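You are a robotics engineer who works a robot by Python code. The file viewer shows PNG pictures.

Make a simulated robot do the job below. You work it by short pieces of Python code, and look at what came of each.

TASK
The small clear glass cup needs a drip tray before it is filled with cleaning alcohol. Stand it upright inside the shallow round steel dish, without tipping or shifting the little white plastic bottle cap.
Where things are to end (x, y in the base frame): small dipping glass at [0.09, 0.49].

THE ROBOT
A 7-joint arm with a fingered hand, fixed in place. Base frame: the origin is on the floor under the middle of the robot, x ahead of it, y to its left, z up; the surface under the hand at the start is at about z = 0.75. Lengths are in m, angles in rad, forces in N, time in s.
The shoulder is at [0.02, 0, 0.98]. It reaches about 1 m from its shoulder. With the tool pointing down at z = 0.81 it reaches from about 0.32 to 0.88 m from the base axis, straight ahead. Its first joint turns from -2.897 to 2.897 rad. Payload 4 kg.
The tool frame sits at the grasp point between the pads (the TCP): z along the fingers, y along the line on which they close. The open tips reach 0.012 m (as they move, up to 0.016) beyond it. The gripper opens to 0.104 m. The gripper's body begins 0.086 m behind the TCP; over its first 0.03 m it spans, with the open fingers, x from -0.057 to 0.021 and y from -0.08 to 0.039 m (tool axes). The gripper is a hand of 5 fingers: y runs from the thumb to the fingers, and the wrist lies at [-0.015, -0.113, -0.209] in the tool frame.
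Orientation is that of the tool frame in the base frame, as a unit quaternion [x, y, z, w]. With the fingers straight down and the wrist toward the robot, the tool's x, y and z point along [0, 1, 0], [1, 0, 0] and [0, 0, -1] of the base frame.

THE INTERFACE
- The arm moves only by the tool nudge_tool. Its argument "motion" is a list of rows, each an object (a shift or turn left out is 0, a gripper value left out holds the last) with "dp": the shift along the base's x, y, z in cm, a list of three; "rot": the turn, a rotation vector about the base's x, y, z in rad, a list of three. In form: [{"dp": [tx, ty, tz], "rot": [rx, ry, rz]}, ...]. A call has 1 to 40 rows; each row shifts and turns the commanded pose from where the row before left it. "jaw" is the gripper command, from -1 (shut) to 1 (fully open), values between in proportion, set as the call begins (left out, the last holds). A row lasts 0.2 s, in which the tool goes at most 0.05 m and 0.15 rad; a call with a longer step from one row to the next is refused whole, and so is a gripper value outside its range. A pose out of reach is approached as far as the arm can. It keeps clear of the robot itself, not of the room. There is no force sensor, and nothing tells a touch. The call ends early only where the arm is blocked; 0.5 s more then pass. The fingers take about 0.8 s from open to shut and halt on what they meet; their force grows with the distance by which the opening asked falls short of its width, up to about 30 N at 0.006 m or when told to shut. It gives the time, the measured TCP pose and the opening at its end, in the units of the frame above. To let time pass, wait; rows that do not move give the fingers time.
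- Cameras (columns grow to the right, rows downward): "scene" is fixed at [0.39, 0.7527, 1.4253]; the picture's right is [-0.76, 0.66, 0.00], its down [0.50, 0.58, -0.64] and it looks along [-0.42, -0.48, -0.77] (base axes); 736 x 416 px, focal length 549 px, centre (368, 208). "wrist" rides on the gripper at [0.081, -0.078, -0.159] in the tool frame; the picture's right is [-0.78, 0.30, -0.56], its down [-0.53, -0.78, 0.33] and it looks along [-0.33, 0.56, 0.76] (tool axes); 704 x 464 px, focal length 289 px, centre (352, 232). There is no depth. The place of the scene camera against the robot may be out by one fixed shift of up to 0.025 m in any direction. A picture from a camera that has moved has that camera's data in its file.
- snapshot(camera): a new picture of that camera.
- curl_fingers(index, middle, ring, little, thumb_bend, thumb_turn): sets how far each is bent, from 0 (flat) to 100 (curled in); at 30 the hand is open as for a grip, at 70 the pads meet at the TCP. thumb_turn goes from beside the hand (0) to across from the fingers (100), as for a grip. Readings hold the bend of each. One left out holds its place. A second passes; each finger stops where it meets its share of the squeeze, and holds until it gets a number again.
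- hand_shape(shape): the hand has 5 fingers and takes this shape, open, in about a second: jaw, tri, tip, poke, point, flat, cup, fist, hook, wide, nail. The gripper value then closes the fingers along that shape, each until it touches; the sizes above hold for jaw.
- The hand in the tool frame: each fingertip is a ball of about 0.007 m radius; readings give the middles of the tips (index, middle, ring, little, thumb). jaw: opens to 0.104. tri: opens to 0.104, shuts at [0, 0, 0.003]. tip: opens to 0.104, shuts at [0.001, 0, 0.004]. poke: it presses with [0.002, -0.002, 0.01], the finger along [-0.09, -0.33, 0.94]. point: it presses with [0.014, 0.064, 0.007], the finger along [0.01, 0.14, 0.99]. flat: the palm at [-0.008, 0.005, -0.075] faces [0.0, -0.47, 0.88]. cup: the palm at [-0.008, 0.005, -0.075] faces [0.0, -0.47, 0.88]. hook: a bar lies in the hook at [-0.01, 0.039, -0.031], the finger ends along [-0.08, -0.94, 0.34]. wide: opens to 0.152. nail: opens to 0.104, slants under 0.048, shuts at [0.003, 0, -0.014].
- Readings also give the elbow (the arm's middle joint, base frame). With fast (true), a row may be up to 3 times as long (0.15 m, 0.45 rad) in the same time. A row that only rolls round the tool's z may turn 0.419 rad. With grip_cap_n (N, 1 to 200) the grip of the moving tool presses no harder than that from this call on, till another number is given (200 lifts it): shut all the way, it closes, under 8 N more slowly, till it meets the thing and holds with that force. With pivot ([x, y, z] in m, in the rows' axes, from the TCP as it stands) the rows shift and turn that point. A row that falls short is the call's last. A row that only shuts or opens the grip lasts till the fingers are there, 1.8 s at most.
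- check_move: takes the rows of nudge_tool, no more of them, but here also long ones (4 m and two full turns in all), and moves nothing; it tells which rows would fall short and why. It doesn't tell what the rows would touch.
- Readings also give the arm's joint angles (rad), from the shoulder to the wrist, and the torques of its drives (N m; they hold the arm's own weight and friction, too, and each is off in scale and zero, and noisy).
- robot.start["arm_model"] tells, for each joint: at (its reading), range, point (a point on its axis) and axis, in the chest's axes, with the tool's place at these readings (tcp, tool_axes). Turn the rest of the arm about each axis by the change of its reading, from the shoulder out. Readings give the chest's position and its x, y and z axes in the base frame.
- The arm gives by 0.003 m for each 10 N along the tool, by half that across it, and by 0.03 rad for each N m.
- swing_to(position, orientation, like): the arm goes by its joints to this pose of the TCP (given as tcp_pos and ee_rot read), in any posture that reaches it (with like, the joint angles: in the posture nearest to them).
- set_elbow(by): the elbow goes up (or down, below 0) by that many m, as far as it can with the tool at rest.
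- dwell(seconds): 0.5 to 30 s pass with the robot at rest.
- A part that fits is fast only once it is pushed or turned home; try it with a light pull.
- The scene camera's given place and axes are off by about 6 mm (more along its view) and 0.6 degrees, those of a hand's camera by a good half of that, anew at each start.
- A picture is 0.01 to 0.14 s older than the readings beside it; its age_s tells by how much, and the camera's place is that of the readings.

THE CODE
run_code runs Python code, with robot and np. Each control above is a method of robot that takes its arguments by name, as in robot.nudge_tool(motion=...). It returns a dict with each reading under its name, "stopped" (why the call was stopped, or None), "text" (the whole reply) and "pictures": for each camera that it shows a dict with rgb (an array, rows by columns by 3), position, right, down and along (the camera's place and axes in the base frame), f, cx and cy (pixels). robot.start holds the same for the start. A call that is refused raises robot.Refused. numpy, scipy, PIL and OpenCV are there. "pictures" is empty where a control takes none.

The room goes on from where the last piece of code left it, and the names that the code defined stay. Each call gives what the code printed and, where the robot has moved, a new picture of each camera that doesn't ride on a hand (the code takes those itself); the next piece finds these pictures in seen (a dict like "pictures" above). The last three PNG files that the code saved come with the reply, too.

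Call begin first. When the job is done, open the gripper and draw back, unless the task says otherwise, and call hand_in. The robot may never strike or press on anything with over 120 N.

Request:
begin()

```text
The code runs in /workdir/runs/start0.
clock: 0.0
tcp_pos: [-0.112, 0.4177, 1.0318]
ee_rot: [0.707, 0.707, -0.001, 0.0]
grip_width: 0.1039
shape: jaw
bend: [30.0, 30.0, 30.0, 30.0, 30.0, 97.0]
fingertips: [[0.0064, 0.0579, 0.0029], [-0.0109, 0.0597, 0.0053], [-0.0283, 0.059, 0.0003], [-0.0428, 0.0567, -0.0188], [0.0007, -0.0591, 0.002]]
joint angles: [-2.196, 0.283, -0.096, 1.566, -0.522, 1.644, 2.154]
joint torques: [-1.05, -13.4, -1.95, -8.95, -0.96, 0.38, 0.0]
elbow: [-0.0412, 0.0862, 1.3461]
chest position: [-0.0008, -0.0001, 0.9812]
chest axes: [[1.0, 0.0, 0.0], [0.0, 1.0, 0.0], [0.0, 0.0, 1.0]]
at 0 s; pictures: scene
```

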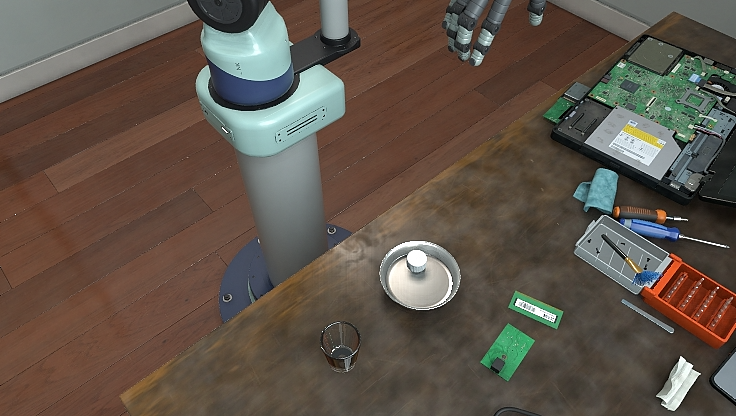

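```python
import numpy as np
from PIL import Image
print({k:(v if k not in('pictures',) else list(v.keys())) for k,v in robot.start.items()})
s=robot.snapshot(camera="scene"); w=robot.snapshot(camera="wrist")
print(s.keys())
for r in (s,w):
    for k,p in r['pictures'].items():
        print(k,{a:b for a,b in p.items() if a!='rgb'})
P=s['pictures']['scene']
im=Image.fromarray(P['rgb']); im.crop((290,210,490,400)).resize((1200,1140),Image.LANCZOS).save('a.png')
Image.fromarray(w['pictures']['wrist']['rgb']).save('w.png')
```

```text
{'stopped': None, 'text': 'clock: 0.0\ntcp_pos: [-0.112, 0.4177, 1.0318]\nee_rot: [0.707, 0.707, -0.001, 0.0]\ngrip_width: 0.1039\nshape: jaw\nbend: [30.0, 30.0, 30.0, 30.0, 30.0, 97.0]\nfingertips: [[0.0064, 0.0579, 0.0029], [-0.0109, 0.0597, 0.0053], [-0.0283, 0.059, 0.0003], [-0.0428, 0.0567, -0.0188], [0.0007, -0.0591, 0.002]]\njoint angles: [-2.196, 0.283, -0.096, 1.566, -0.522, 1.644, 2.154]\njoint torques: [-1.05, -13.4, -1.95, -8.95, -0.96, 0.38, 0.0]\nelbow: [-0.0412, 0.0862, 1.3461]\nchest position: [-0.0008, -0.0001, 0.9812]\nchest axes: [[1.0, 0.0, 0.0], [0.0, 1.0, 0.0], [0.0, 0.0, 1.0]]', 'clock': 0.0, 'tcp_pos': [-0.112, 0.4177, 1.0318], 'ee_rot': [0.707, 0.707, -0.001, 0.0], 'grip_width': 0.1039, 'shape': 'jaw', 'bend': [30.0, 30.0, 30.0, 30.0, 30.0, 97.0], 'fingertips': [[0.0064, 0.0579, 0.0029], [-0.0109, 0.0597, 0.0053], [-0.0283, 0.059, 0.0003], [-0.0428, 0.0567, -0.0188], [0.0007, -0.0591, 0.002]], 'joint angles': [-2.196, 0.283, -0.096, 1.566, -0.522, 1.644, 2.154], 'joint torques': [-1.05, -13.4, -1.95, -8.95, -0.96, 0.38, 0.0], 'elbow': [-0.0412, 0.0862, 1.3461], 'chest position': [-0.0008, -0.0001, 0.9812], 'chest axes': [[1.0, 0.0, 0.0], [0.0, 1.0, 0.0], [0.0, 0.0, 1.0]], 'pictures': ['scene', 'wrist'], 'arm_model': {'at':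 [-2.19597, 0.28257, -0.09652, 1.56486, -0.5215, 1.6441, 2.15339], 'range': [[-2.86234, 2.86234], [-1.46608, 2.05949], [-2.56563, 2.56563], [0.03491, 2.6529], [-2.86234, 2.86234], [-2.00713, 2.00713], [-3.00197, 3.00197]], 'point': [[0.02, 0.0, -0.19], [0.02, 0.0, 0.0], [0.0014, 0.0258, 0.1095], [-0.042, 0.0859, 0.3649], [-0.1006, 0.1872, 0.3319], [-0.2253, 0.4024, 0.2616], [-0.1831, 0.4024, 0.2057]], 'axis': [[0.0, 0.0, -1.0], [-0.8109, -0.5852, 0.0], [-0.1632, 0.2261, 0.9603], [-0.8612, -0.5075, -0.0269], [-0.4823, 0.8328, -0.2718], [-0.6669, -0.5502, -0.5025], [0.6018, -0.0001, -0.7986]], 'slides': [False, False, False, False, False, False, False], 'tcp': [-0.1118, 0.4174, 0.0524], 'tool_axes': [[0.0, 1.0, -0.0001], [1.0, 0.0, 0.0], [0.0, -0.0001, -1.0]]}}
dict_keys(['stopped', 'text', 'taken', 'pictures'])
scene {'position': array([0.39  , 0.7527, 1.4253]), 'right': array([-0.7552,  0.6555,  0.    ]), 'down': array([ 0.5044,  0.581 , -0.6388]), 'along': array([-0.4187, -0.4824, -0.7694]), 'f': 548.8, 'cx': 368.0, 'cy': 208.0, 'age_s': 0.098}
wrist {'position': array([-0.1908,  0.4995,  1.1922]), 'right': array([ 0.2955, -0.7773,  0.5556]), 'down': array([-0.7778, -0.5334, -0.3325]), 'along': array([ 0.5547, -0.334 , -0.7621]), 'f': 288.9, 'cx': 352.0, 'cy': 232.0, 'age_s': 0.021}
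at 0 s; pictures: a.png, w.png
```

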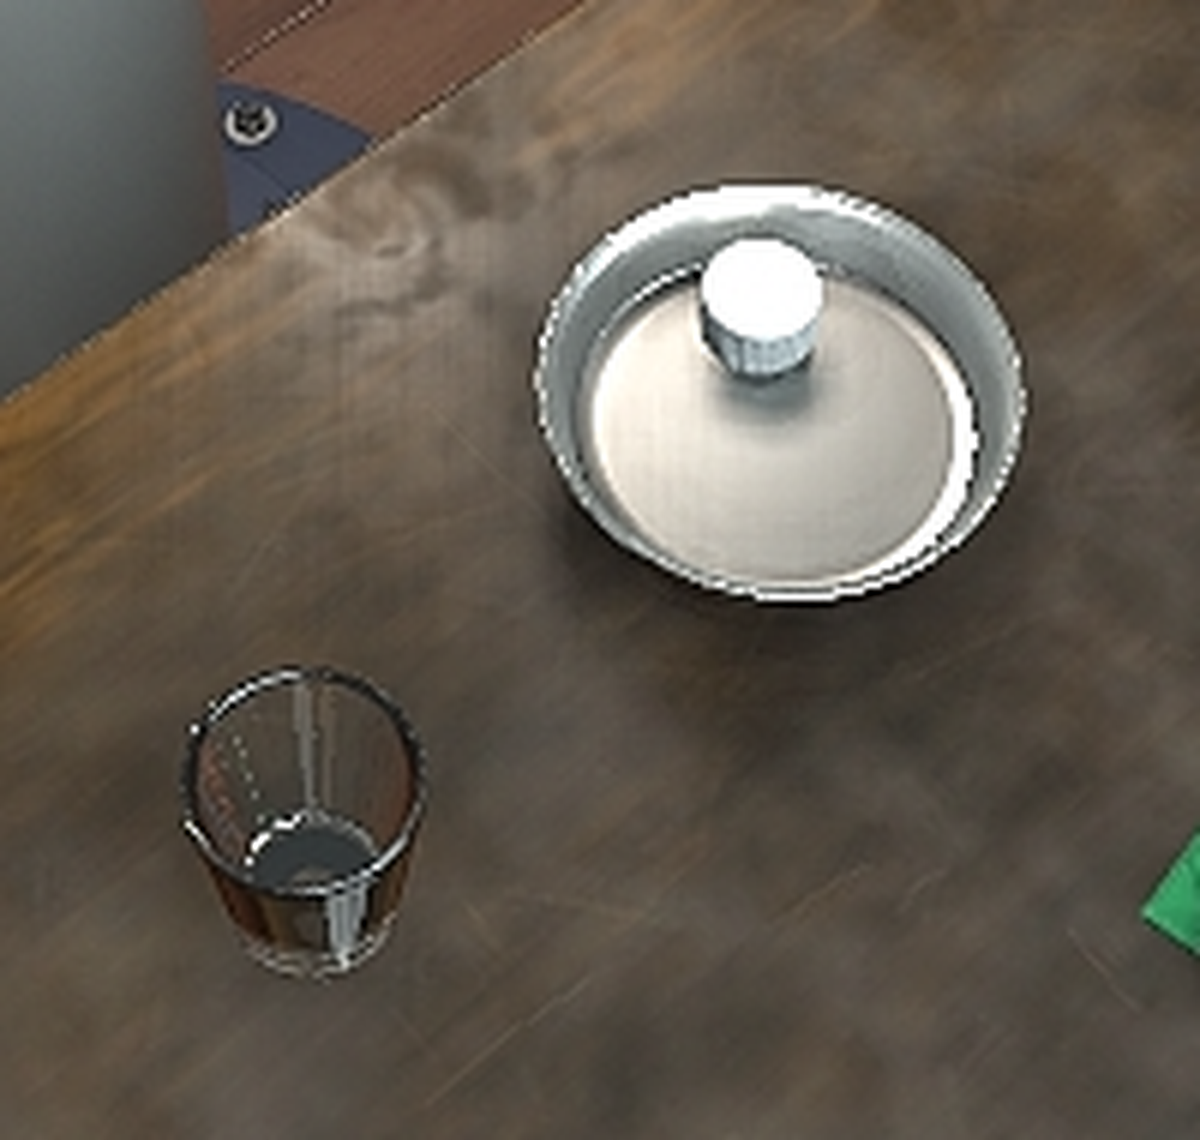

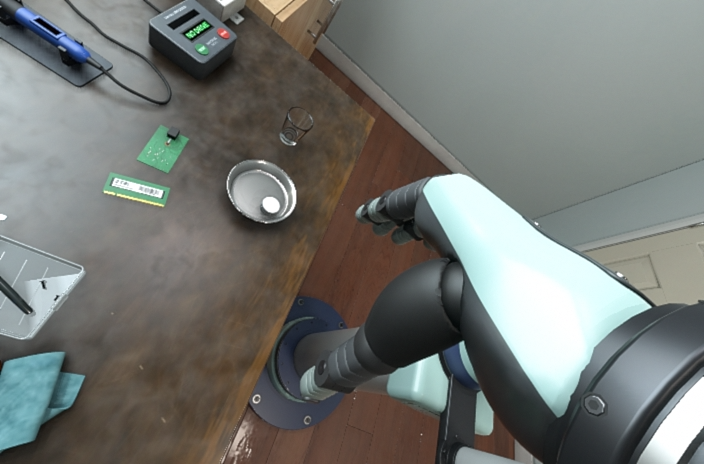

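```python
from scipy.spatial.transform import Rotation as Rot
def ray(P,u,v):
    d=P['along']+P['right']*(u-P['cx'])/P['f']+P['down']*(v-P['cy'])/P['f']
    return np.array(P['position']),d/np.linalg.norm(d)
def atz(P,u,v,z):
    o,d=ray(P,u,v); return o+d*(z-o[2])/d[2]
def proj(P,X):
    X=np.asarray(X,float)-P['position']
    a=X@P['along']
    return np.stack([P['cx']+P['f']*(X@P['right'])/a,P['cy']+P['f']*(X@P['down'])/a],-1)
def tri(obs):
    A=np.zeros((3,3));b=np.zeros(3)
    for P,u,v in obs:
        o,d=ray(P,u,v);M=np.eye(3)-np.outer(d,d);A+=M;b+=M@o
    X=np.linalg.solve(A,b);return X,[proj(P,X)-[u,v] for P,u,v in obs]
def crop(P,box,k,name):
    Image.fromarray(P['rgb']).crop(box).resize(((box[2]-box[0])*k,(box[3]-box[1])*k),Image.BICUBIC).save(name)
S0=s['pictures']['scene'];W0=w['pictures']['wrist']
crop(W0,(200,90,340,240),7,'w.png')
print('cap',tri([(S0,417,258),(W0,271,205)]))
print('glass top',tri([(S0,340.6,340),(W0,300,119)]))
print('dish rim',tri([(S0,420,275),(W0,262,191)]))
for z in (0.75,):
    print(atz(S0,342,360,z),atz(S0,420,281,z),atz(W0,289,137,z),atz(W0,261,192,z))
```

```text
cap (array([0.0540028 , 0.46965465, 0.79359693]), [array([0.04389607, 0.04817713]), array([0.07213598, 0.03863353])])
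glass top (array([0.21953218, 0.50664646, 0.81954969]), [array([0.17409978, 0.163437  ]), array([0.17586446, 0.06472285])])
dish rim (array([0.06872426, 0.49161118, 0.79047204]), [array([0.38356851, 0.25970835]), array([0.42427892, 0.11335968])])
[0.21643871 0.50112948 0.75      ] [0.05552977 0.48158555 0.75      ] [0.23546188 0.50573055 0.75      ] [0.09172522 0.49190361 0.75      ]
at 0 s; pictures: w.png
```

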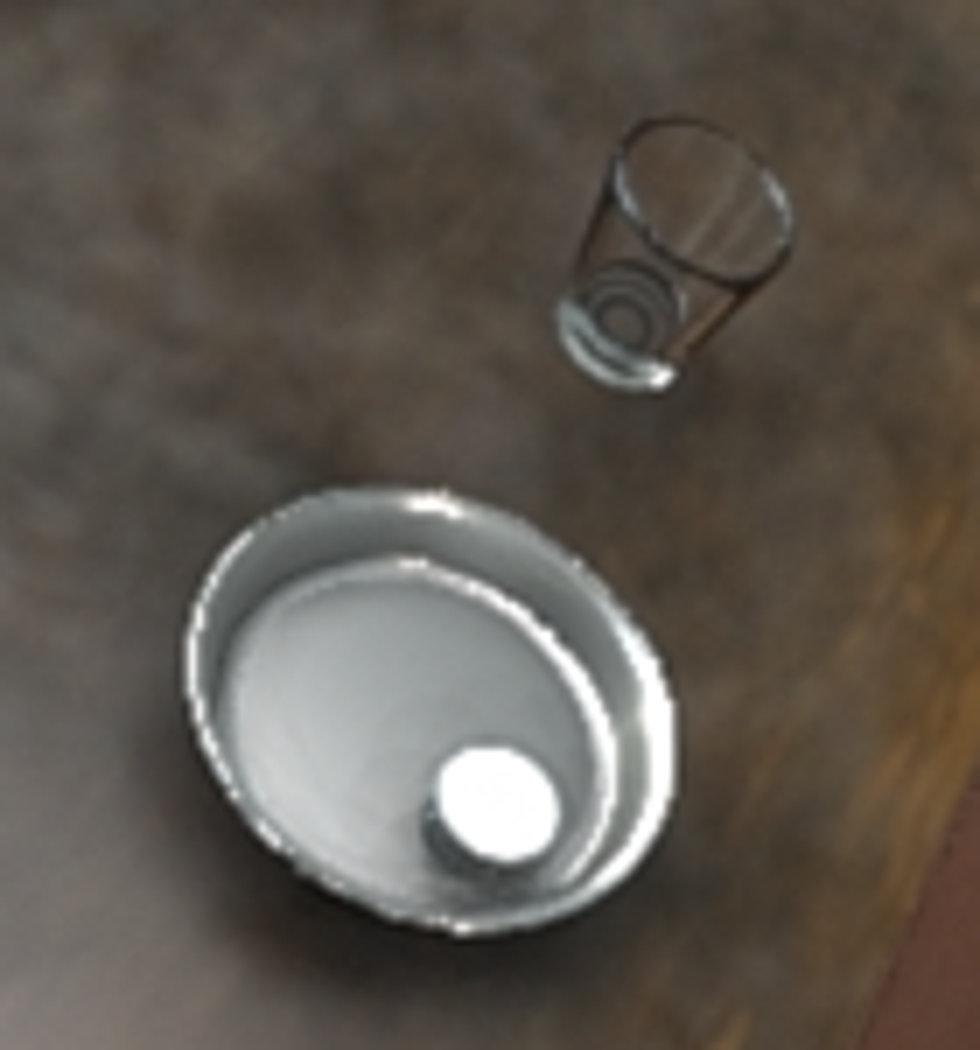

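```python
state={}
def upd(r):
    state['p']=np.array(r['tcp_pos']);state['q']=np.array(r['ee_rot']);state['r']=r
    return r
cmd={'p':np.array([-0.112,0.4177,1.0318]),'R':Rot.from_quat([0.7071,0.7071,0,0])}
def rows_to(p,R=None,step=0.03,astep=0.1,n=None):
    p=np.array(p,float);R=cmd['R'] if R is None else R
    d=p-cmd['p'];rv=(R*cmd['R'].inv()).as_rotvec()
    n=n or max(1,int(np.ceil(max(np.linalg.norm(d)/step,np.linalg.norm(rv)/astep))))
    return [{'dp':list(map(float,d/n*100)),'rot':list(map(float,rv/n))} for i in range(n)]
def go(p,R=None,step=0.03,astep=0.1,**kw):
    rows=rows_to(p,R,step,astep)
    r=upd(robot.nudge_tool(motion=rows,**kw))
    cmd['p']=np.array(p,float)
    if R is not None: cmd['R']=R
    e=(Rot.from_quat(r['ee_rot'])*cmd['R'].inv()).as_rotvec()
    print('t',r['clock'],'pos',r['tcp_pos'],'err',np.round(state['p']-cmd['p'],4),'rot err',np.round(e,3),'w',r['grip_width'],'stopped',r['stopped'])
    return r
def snap(c='wrist'):
    return robot.snapshot(camera=c)['pictures'][c]
views=[W0]
go([0.02,0.42,0.98]); W1=snap(); Image.fromarray(W1['rgb']).save('w1.png')
go([0.14,0.44,0.95]); W2=snap(); Image.fromarray(W2['rgb']).save('w2.png')
print(state['r']['text'])
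```

```text
t 1.6 pos [0.0185, 0.4209, 0.9806] err [-0.0015  0.0009  0.0006] rot err [0.    0.003 0.   ] w 0.1039 stopped None
t 3.0 pos [0.1397, 0.4411, 0.9514] err [-0.0003  0.0011  0.0014] rot err [-0.003  0.003  0.   ] w 0.104 stopped None
clock: 3.0
tcp_pos: [0.1397, 0.4411, 0.9514]
ee_rot: [0.707, 0.707, -0.002, 0.0]
grip_width: 0.104
shape: jaw
bend: [30.0, 30.0, 30.0, 30.0, 30.0, 97.0]
fingertips: [[0.0064, 0.0579, 0.0029], [-0.0109, 0.0597, 0.0053], [-0.0283, 0.059, 0.0003], [-0.0428, 0.0567, -0.0188], [0.0007, -0.0591, 0.002]]
joint angles: [-1.829, 0.265, -0.318, 1.834, -0.635, 1.114, 1.827]
joint torques: [-1.85, -12.26, -2.17, -8.09, -1.06, 0.11, 0.04]
elbow: [-0.0054, 0.0932, 1.346]
joints allow a turn about the tool's z of: [2.094, -1.047]
chest position: [-0.0008, -0.0001, 0.9812]
chest axes: [[1.0, 0.0, 0.0], [0.0, 1.0, 0.0], [0.0, 0.0, 1.0]]
at 3 s; pictures: scene, w1.png, w2.png
```

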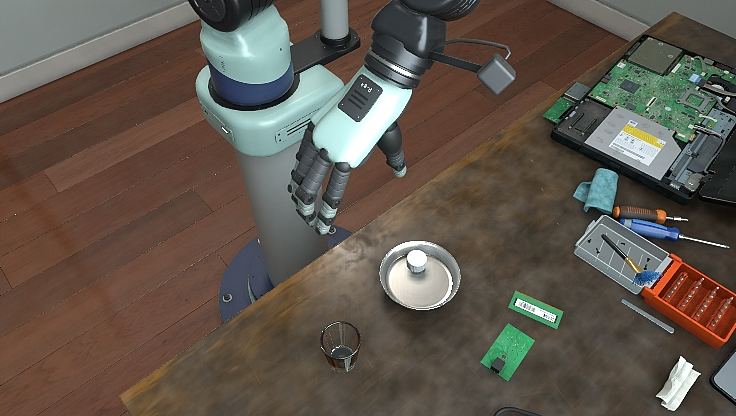

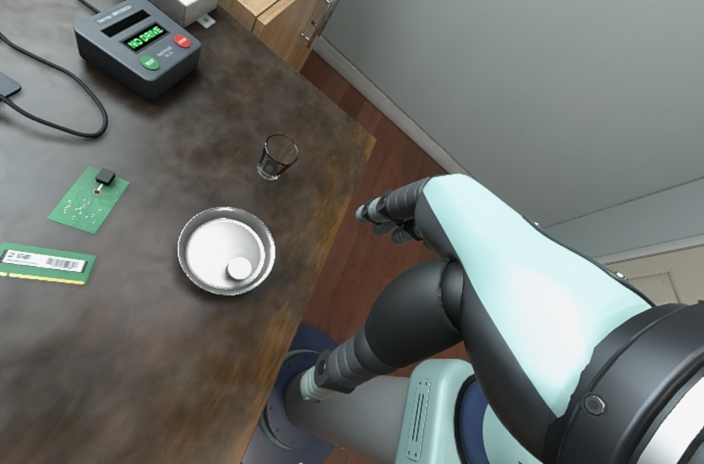

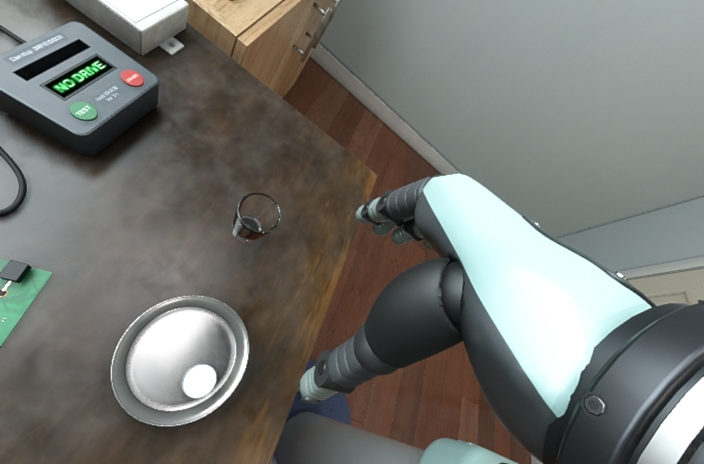

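```python
go([0.14,0.50,0.89]); W3=snap(); Image.fromarray(W3['rgb']).save('w3.png')
go([0.04,0.49,0.88]); W4=snap(); Image.fromarray(W4['rgb']).save('w4.png')
```

```text
t 4.1 pos [0.1398, 0.499, 0.8883] err [-0.0002 -0.001  -0.0017] rot err [-0.001  0.001  0.   ] w 0.104 stopped None
t 5.4 pos [0.0424, 0.4923, 0.8786] err [ 0.0024  0.0023 -0.0014] rot err [0. 0. 0.] w 0.104 stopped None
at 5 s; pictures: scene, w3.png, w4.png
```

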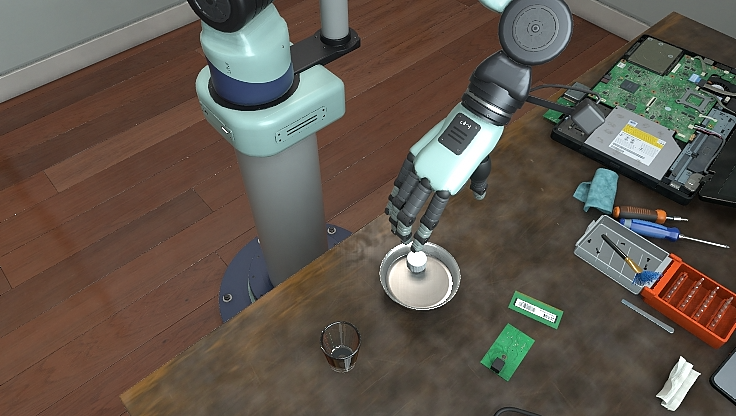

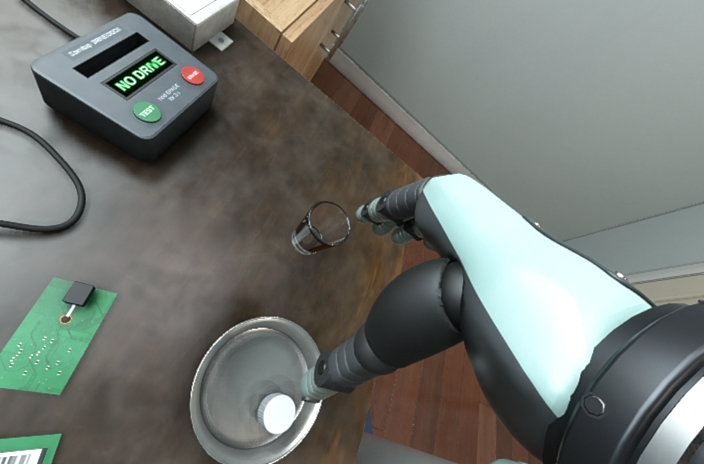

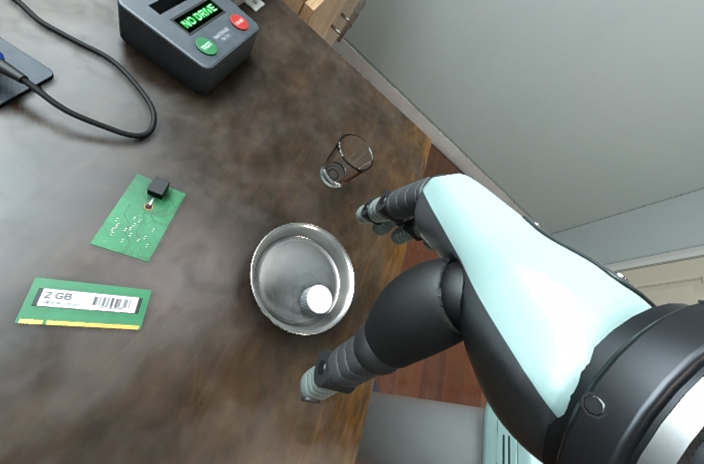

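```python
from PIL import ImageDraw
def sheet(items,k,name,draw=None,size=80,cols=2):
    rows=(len(items)+cols-1)//cols
    out=Image.new('RGB',(cols*size*k,rows*size*k))
    for i,(P,u,v) in enumerate(items):
        box=(u-size//2,v-size//2,u+size//2,v+size//2)
        im=Image.fromarray(P['rgb']).crop(box).resize((size*k,size*k),Image.BICUBIC)
        d=ImageDraw.Draw(im)
        if draw:
            for pts,col in draw:
                q=(proj(P,pts)-box[:2])*k
                for a in np.atleast_2d(q): d.ellipse([a[0]-1,a[1]-1,a[0]+1,a[1]+1],fill=col)
        d.text((2,2),str(box),fill='yellow')
        out.paste(im,((i%cols)*size*k,(i//cols)*size*k))
    out.save(name)
G=[(W1,278,157),(W2,258,217),(W3,322,228),(W4,347,161)]
sheet(G,7,'g.png')
D=[(W1,226,251),(W2,180,360),(W3,258,390),(W4,302,279)]
sheet(D,4,'d.png',size=160)
```

```text
at 5 s; pictures: g.png, d.png
```

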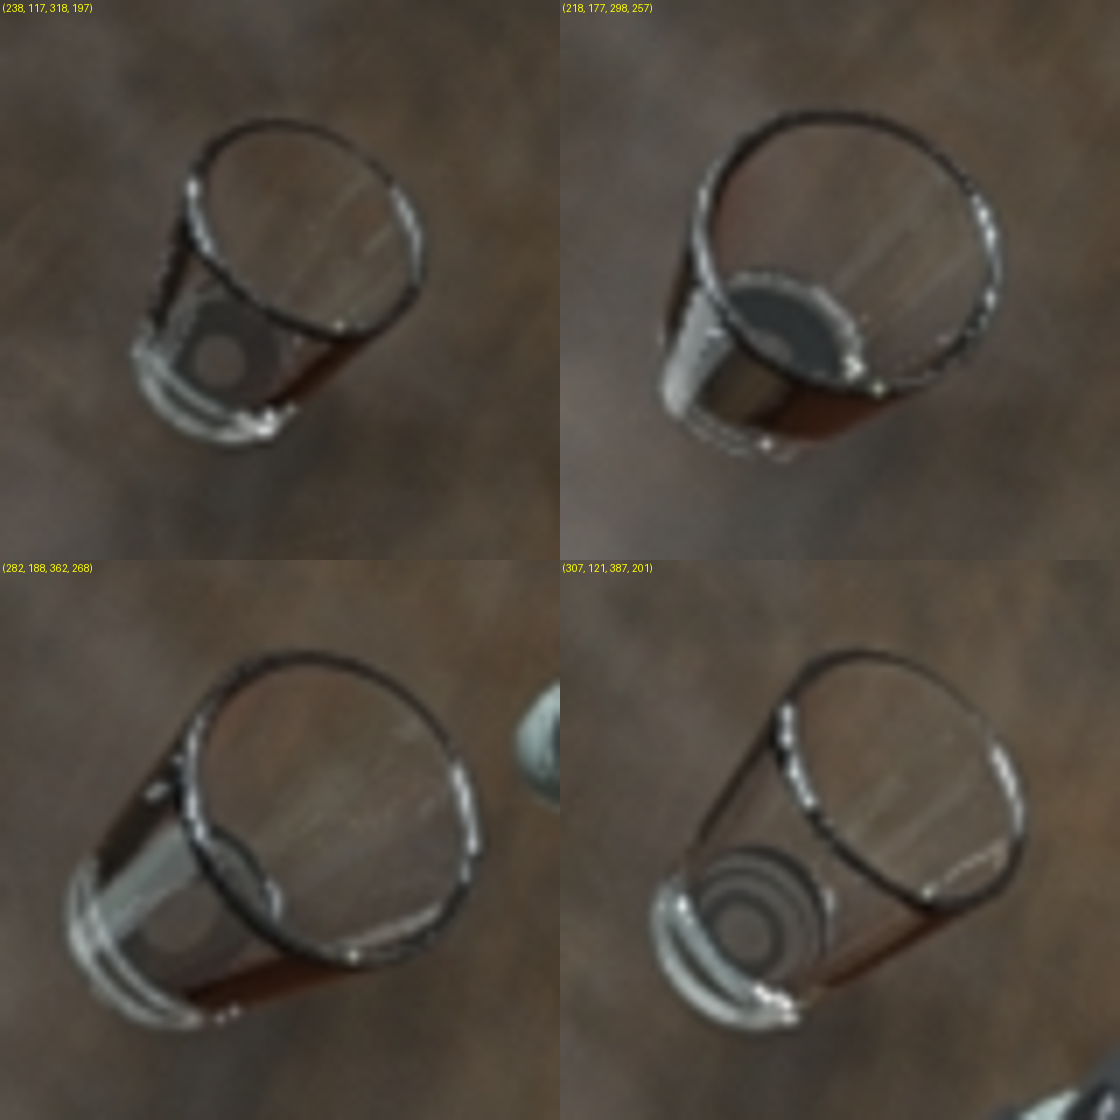

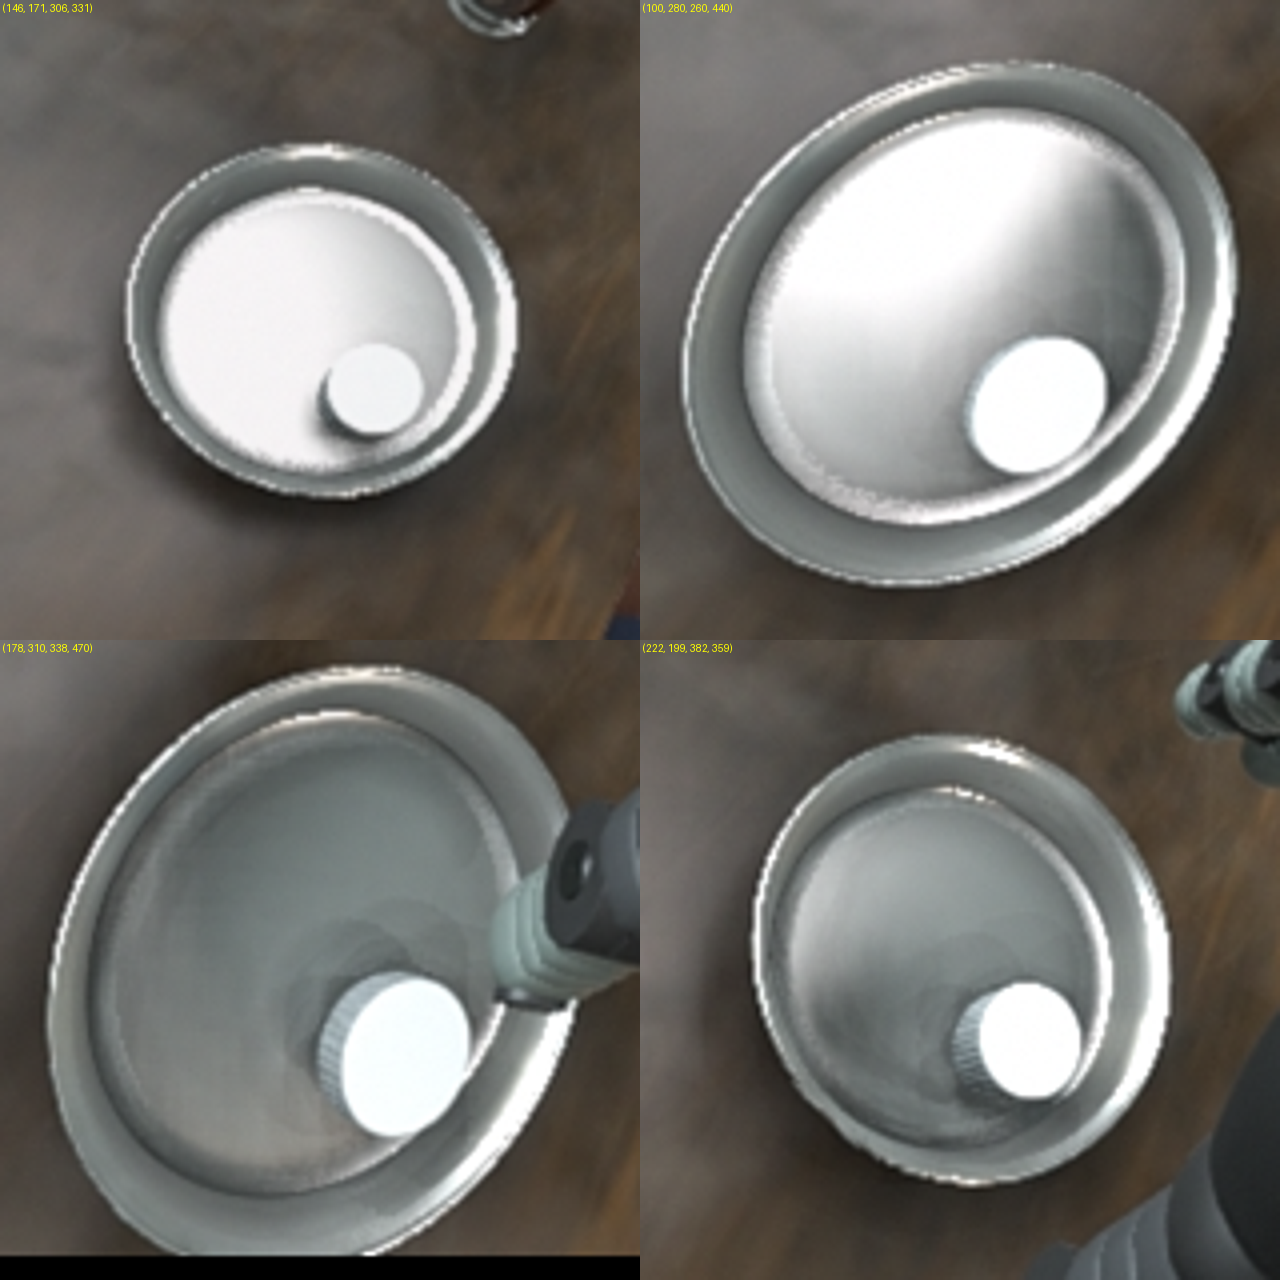

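```python
from scipy.optimize import least_squares
def conv(items,k,size,pts,cols=2):
    o=[]
    for (x,y) in pts:
        c=int(x//(size*k));r=int(y//(size*k));P,u,v=items[r*cols+c]
        o.append((P,u-size//2+(x-c*size*k)/k,v-size//2+(y-r*size*k)/k))
    return o
def fitc(obs,x0,fixz=None):
    def f(x):
        z=x[2] if fixz is None else fixz
        return [np.linalg.norm(atz(P,u,v,z)[:2]-x[:2])-x[3] for P,u,v in obs]+[1e-6*(x[2]-x0[2])]
    r=least_squares(f,x0);x=r.x.copy()
    if fixz is not None:x[2]=fixz
    return x,np.std(r.fun)
def circ(x,n=60):
    a=np.linspace(0,2*np.pi,n,endpoint=False)
    return np.stack([x[0]+x[3]*np.cos(a),x[1]+x[3]*np.sin(a),x[2]+0*a],1)
grim=conv(G,7,80,[(275,119),(188,195),(425,255),(345,340),(245,302),(370,158),(215,140),(400,315),
 (830,110),(696,240),(1001,250),(880,393),(765,367),(950,160),(735,150),(965,355),
 (305,652),(181,790),(483,840),(355,967),(235,915),(425,710),(215,700),(450,920),
 (860,648),(777,725),(1027,820),(945,911),(835,850),(970,708),(1005,885)])
drim=conv(D,4,160,[(310,143),(126,310),(518,325),(330,498),(180,192),(460,200),(180,440),(470,440),
 (1030,62),(682,375),(1238,270),(905,587),(800,158),(1180,125),(1140,472),(740,520),
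 (360,666),(48,1020),(170,765),(520,745),(520,1130),(100,1185),
 (940,735),(753,935),(1171,980),(975,1186),(810,795),(1100,810),(1120,1120),(830,1120)])
dfl=conv(D,4,160,[(310,188),(160,325),(476,335),(205,225),(430,235),(210,430),
 (1000,108),(744,350),(1186,275),(920,524),(830,180),(1130,150),(790,470),
 (335,712),(90,985),(270,1195),(190,790),(460,770),(140,1140),
 (945,788),(1112,975),(960,1150),(820,840),(1060,845)])
capt=conv(D,4,160,[(375,344),(327,390),(424,390),(377,435),
 (1052,337),(971,415),(1107,390),(1025,472),(416,978),(341,1070),(470,1045),(392,1136),(1026,982),(979,1038),(1081,1045),(1035,1098)])
GR,e=fitc(grim,[.23,.5,.81,.024]);print('glass rim',GR,e)
DR,e=fitc(drim,[.08,.49,.78,.06]);print('dish rim',DR,e)
DF,e=fitc(dfl,[.08,.49,.76,.05]);print('dish floor',DF,e)
CT,e=fitc(capt,[.06,.47,.78,.013]);print('cap',CT,e)
gb=conv(G,7,80,[(133,355),(165,415),(230,444),(275,432),(665,400),(710,445),(770,462),(69,920),(100,990),(170,1028),(652,920),(685,995),(755,1029)])
GB,e=fitc(gb,[.23,.5,.75,.018]);print('glass base',GB,e)
for z in (0.745,0.75,0.755):
    print(z,np.round([np.linalg.norm(atz(P,u,v,z)[:2]-GR[:2]) for P,u,v in gb],4))
# table features
print(tri([(W1,155,48),(W2,94,110)]))
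sheet(G,7,'g.png',draw=[(circ(GR),'red'),(circ(GB),'lime')])
sheet(D,4,'d.png',size=160,draw=[(circ(DR),'red'),(circ(DF),'lime'),(circ(CT),'blue')])
```

```text
glass rim [0.22430868 0.50500609 0.81681834 0.02454895] 0.0008048749383208856
dish rim [0.07446416 0.48842633 0.78579589 0.05474531] 0.0009292141353953679
dish floor [0.07470129 0.48860433 0.77140952 0.04556142] 0.0006114629966558727
cap [0.06008743 0.46748892 0.78511127 0.01391937] 0.0005541449055840111
glass base [0.22670655 0.50418789 0.75652519 0.01769009] 0.0006846000828365907
0.745 [0.016  0.008  0.0124 0.0195 0.0126 0.0106 0.0135 0.0113 0.0074 0.0144
 0.014  0.0052 0.0149]
0.75 [0.0159 0.0113 0.0138 0.0185 0.014  0.0127 0.0145 0.0124 0.0101 0.0146
 0.0139 0.0097 0.0147]
0.755 [0.0166 0.0147 0.0159 0.0181 0.0156 0.0148 0.0158 0.0141 0.0129 0.0153
 0.0152 0.0142 0.0159]
(array([0.20656332, 0.66618157, 0.84544033]), [array([4.84020343, 4.64566157]), array([-7.55157388, -5.34881629])])
at 5 s; pictures: g.png, d.png
```

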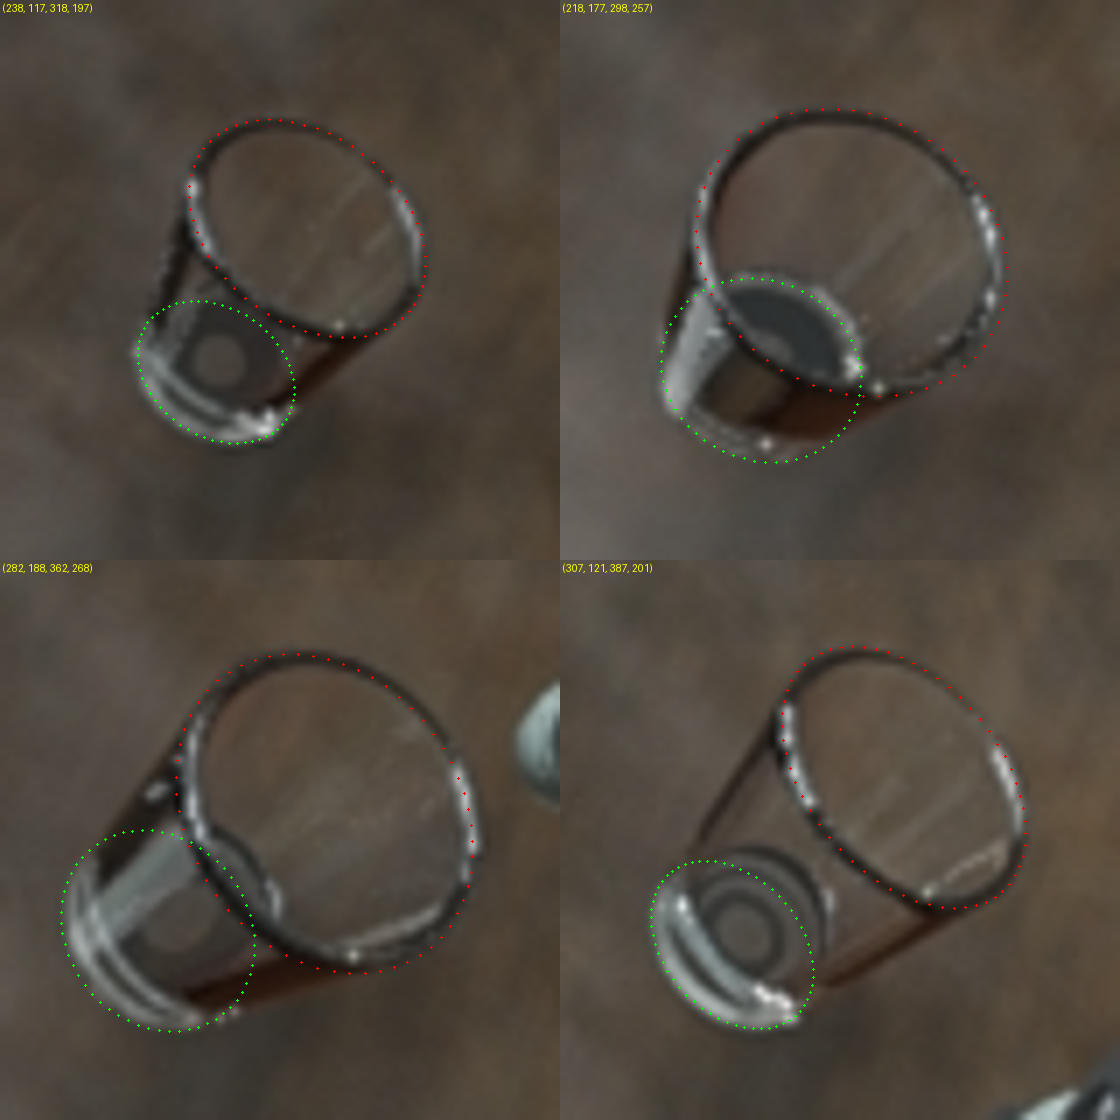

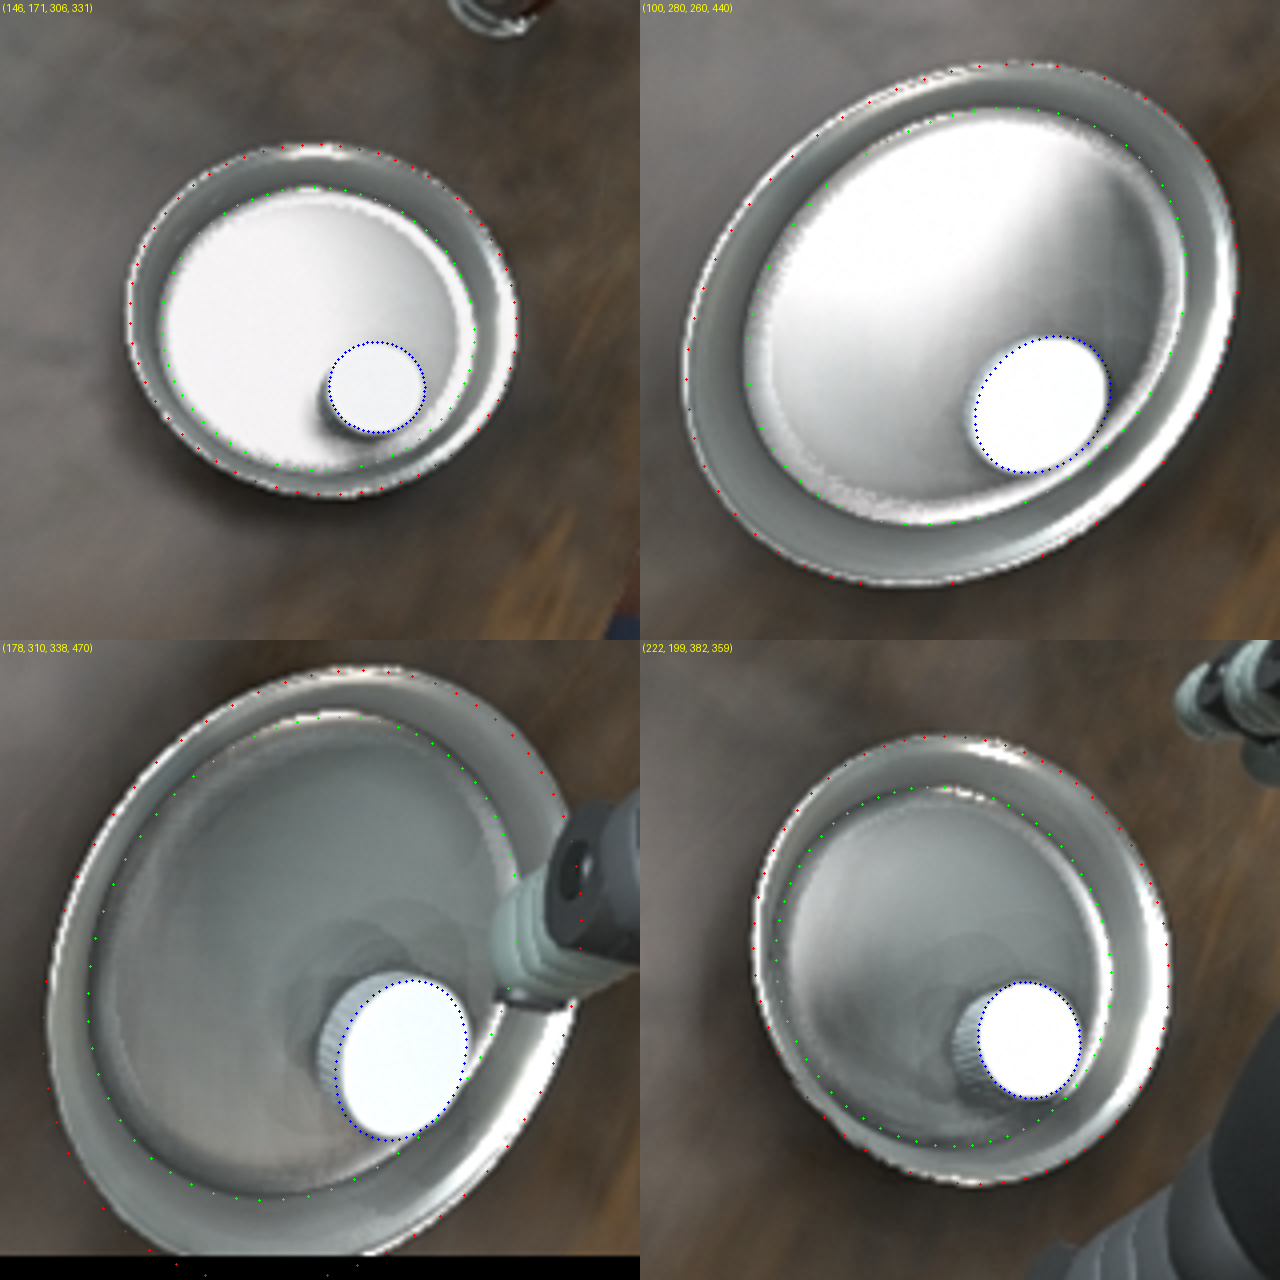

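```python
R0=Rot.from_quat([0.70711,0.70711,0,0])
def yawR(a): return Rot.from_rotvec([0,0,a])*R0
for p,a in (([0.12,0.50,0.92],0.8),([0.12,0.50,0.92],-0.8)):
    print(robot.check_move(motion=rows_to(p,yawR(a)))['text'])
```

```text
every row is in reach
fingertips at the last pose, as now bent (base frame): [[0.156, 0.546, 0.917], [0.169, 0.535, 0.916], [0.181, 0.523, 0.92], [0.191, 0.511, 0.939], [0.079, 0.458, 0.918]]
every row is in reach
fingertips at the last pose, as now bent (base frame): [[0.165, 0.463, 0.917], [0.153, 0.45, 0.916], [0.141, 0.438, 0.92], [0.129, 0.429, 0.939], [0.079, 0.543, 0.918]]
at 5 s; pictures: scene
```

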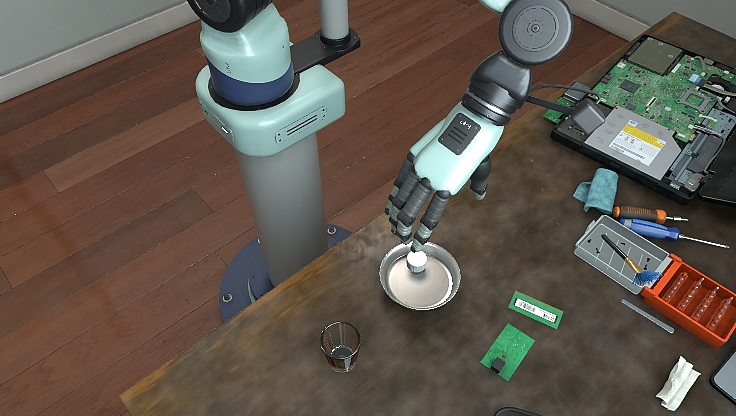

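```python
go([0.12,0.48,0.92],yawR(-0.7)); robot.dwell(seconds=0.5); W5=snap(); Image.fromarray(W5['rgb']).save('w1.png'); print(state['r']['joint angles'],state['r']['elbow'])
go([0.15,0.49,0.91],yawR(0.8)); r=upd(robot.dwell(seconds=0.5)); W6=snap(); Image.fromarray(W6['rgb']).save('w2.png'); print(r['text'])
print(robot.check_move(motion=rows_to([0.15,0.49,0.91],yawR(1.6)))['text'])
```

```text
t 7.3 pos [0.1189, 0.4816, 0.9201] err [-0.0011  0.0016  0.0001] rot err [ 0.002  0.001 -0.002] w 0.104 stopped None
[-1.798, 0.585, -0.339, 1.475, -0.33, 1.501, 2.267] [-0.0262, 0.2069, 1.2971]
t 11.5 pos [0.151, 0.4904, 0.9114] err [0.001  0.0004 0.0014] rot err [-0.001 -0.002  0.002] w 0.104 stopped None
clock: 12.0
tcp_pos: [0.1508, 0.4905, 0.9115]
ee_rot: [0.376, 0.927, 0.0, 0.001]
grip_width: 0.104
shape: jaw
bend: [30.0, 30.0, 30.0, 30.0, 30.0, 97.0]
fingertips: [[0.0064, 0.0579, 0.0029], [-0.0109, 0.0597, 0.0053], [-0.0283, 0.059, 0.0003], [-0.0428, 0.0567, -0.0188], [0.0007, -0.0591, 0.002]]
joint angles: [-1.585, 0.265, -0.192, 1.95, -0.7, 0.487, 1.168]
joint torques: [-1.34, -12.09, -1.71, -8.57, -0.54, -0.35, 0.04]
elbow: [0.0179, 0.1009, 1.3466]
chest position: [-0.0008, -0.0001, 0.9812]
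chest axes: [[1.0, 0.0, 0.0], [0.0, 1.0, 0.0], [0.0, 0.0, 1.0]]
every row is in reach
fingertips at the last pose, as now bent (base frame): [[0.143, 0.547, 0.908], [0.16, 0.549, 0.907], [0.177, 0.549, 0.911], [0.192, 0.548, 0.93], [0.152, 0.431, 0.909]]
at 12 s; pictures: scene, w1.png, w2.png
```

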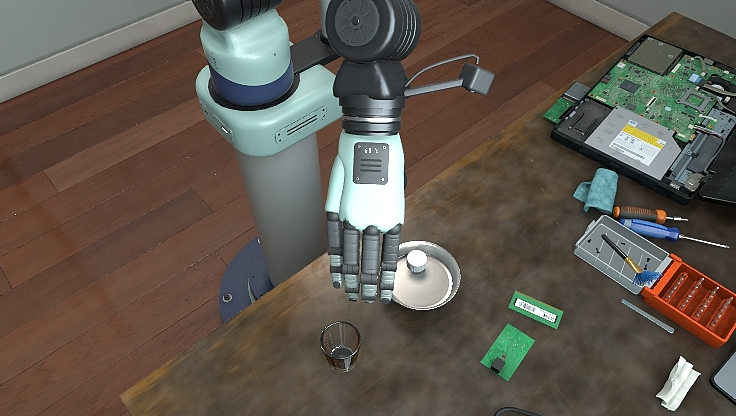

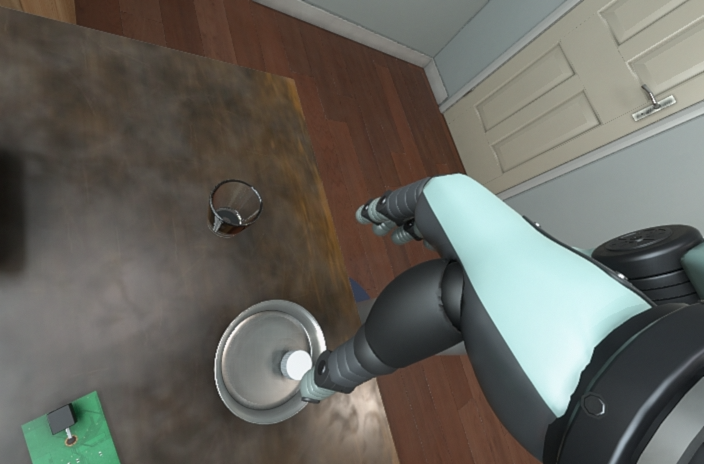

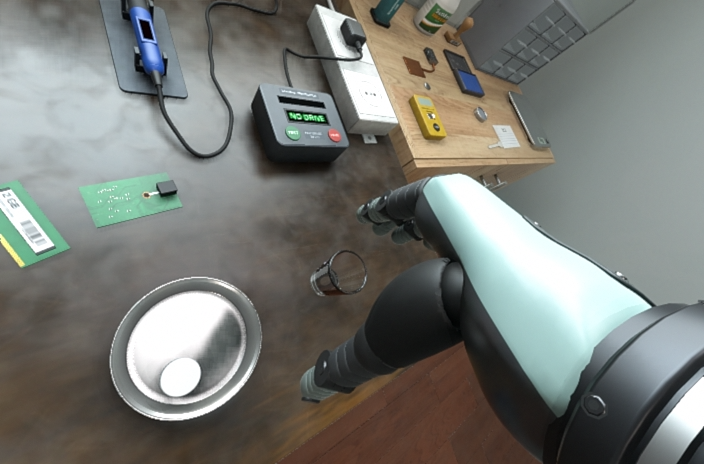

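```python
import cv2
G2=[(W5,235,208),(W6,339,273),(W0,296,126),(S0,341,347)]
D2=[(W5,270,361),(W6,186,348),(W0,262,191),(S0,420,275)]
sheet(G2,7,'g.png',draw=[(circ(GR),'red'),(circ(GB),'lime')])
sheet(D2,4,'d.png',size=160,draw=[(circ(DR),'red'),(circ(DF),'lime'),(circ(CT),'blue')])
def rect(P,z=0.76,x0=-0.12,x1=0.38,y0=0.36,y1=0.76,res=0.001):
    xs=np.arange(x0,x1,res);ys=np.arange(y1,y0,-res)
    X,Y=np.meshgrid(xs,ys);uv=proj(P,np.stack([X,Y,0*X+z],-1)).astype(np.float32)-0.5
    return cv2.remap(P['rgb'],uv[...,0],uv[...,1],cv2.INTER_CUBIC)
VS=[W0,W1,W2,W3,W4,W5,W6,S0]
ims=[rect(P) for P in VS]+[np.zeros_like(rect(W0))]
Image.fromarray(np.vstack([np.hstack(ims[i*3:i*3+3]) for i in range(3)])).save('r.png')
```

```text
at 12 s; pictures: g.png, d.png, r.png
```

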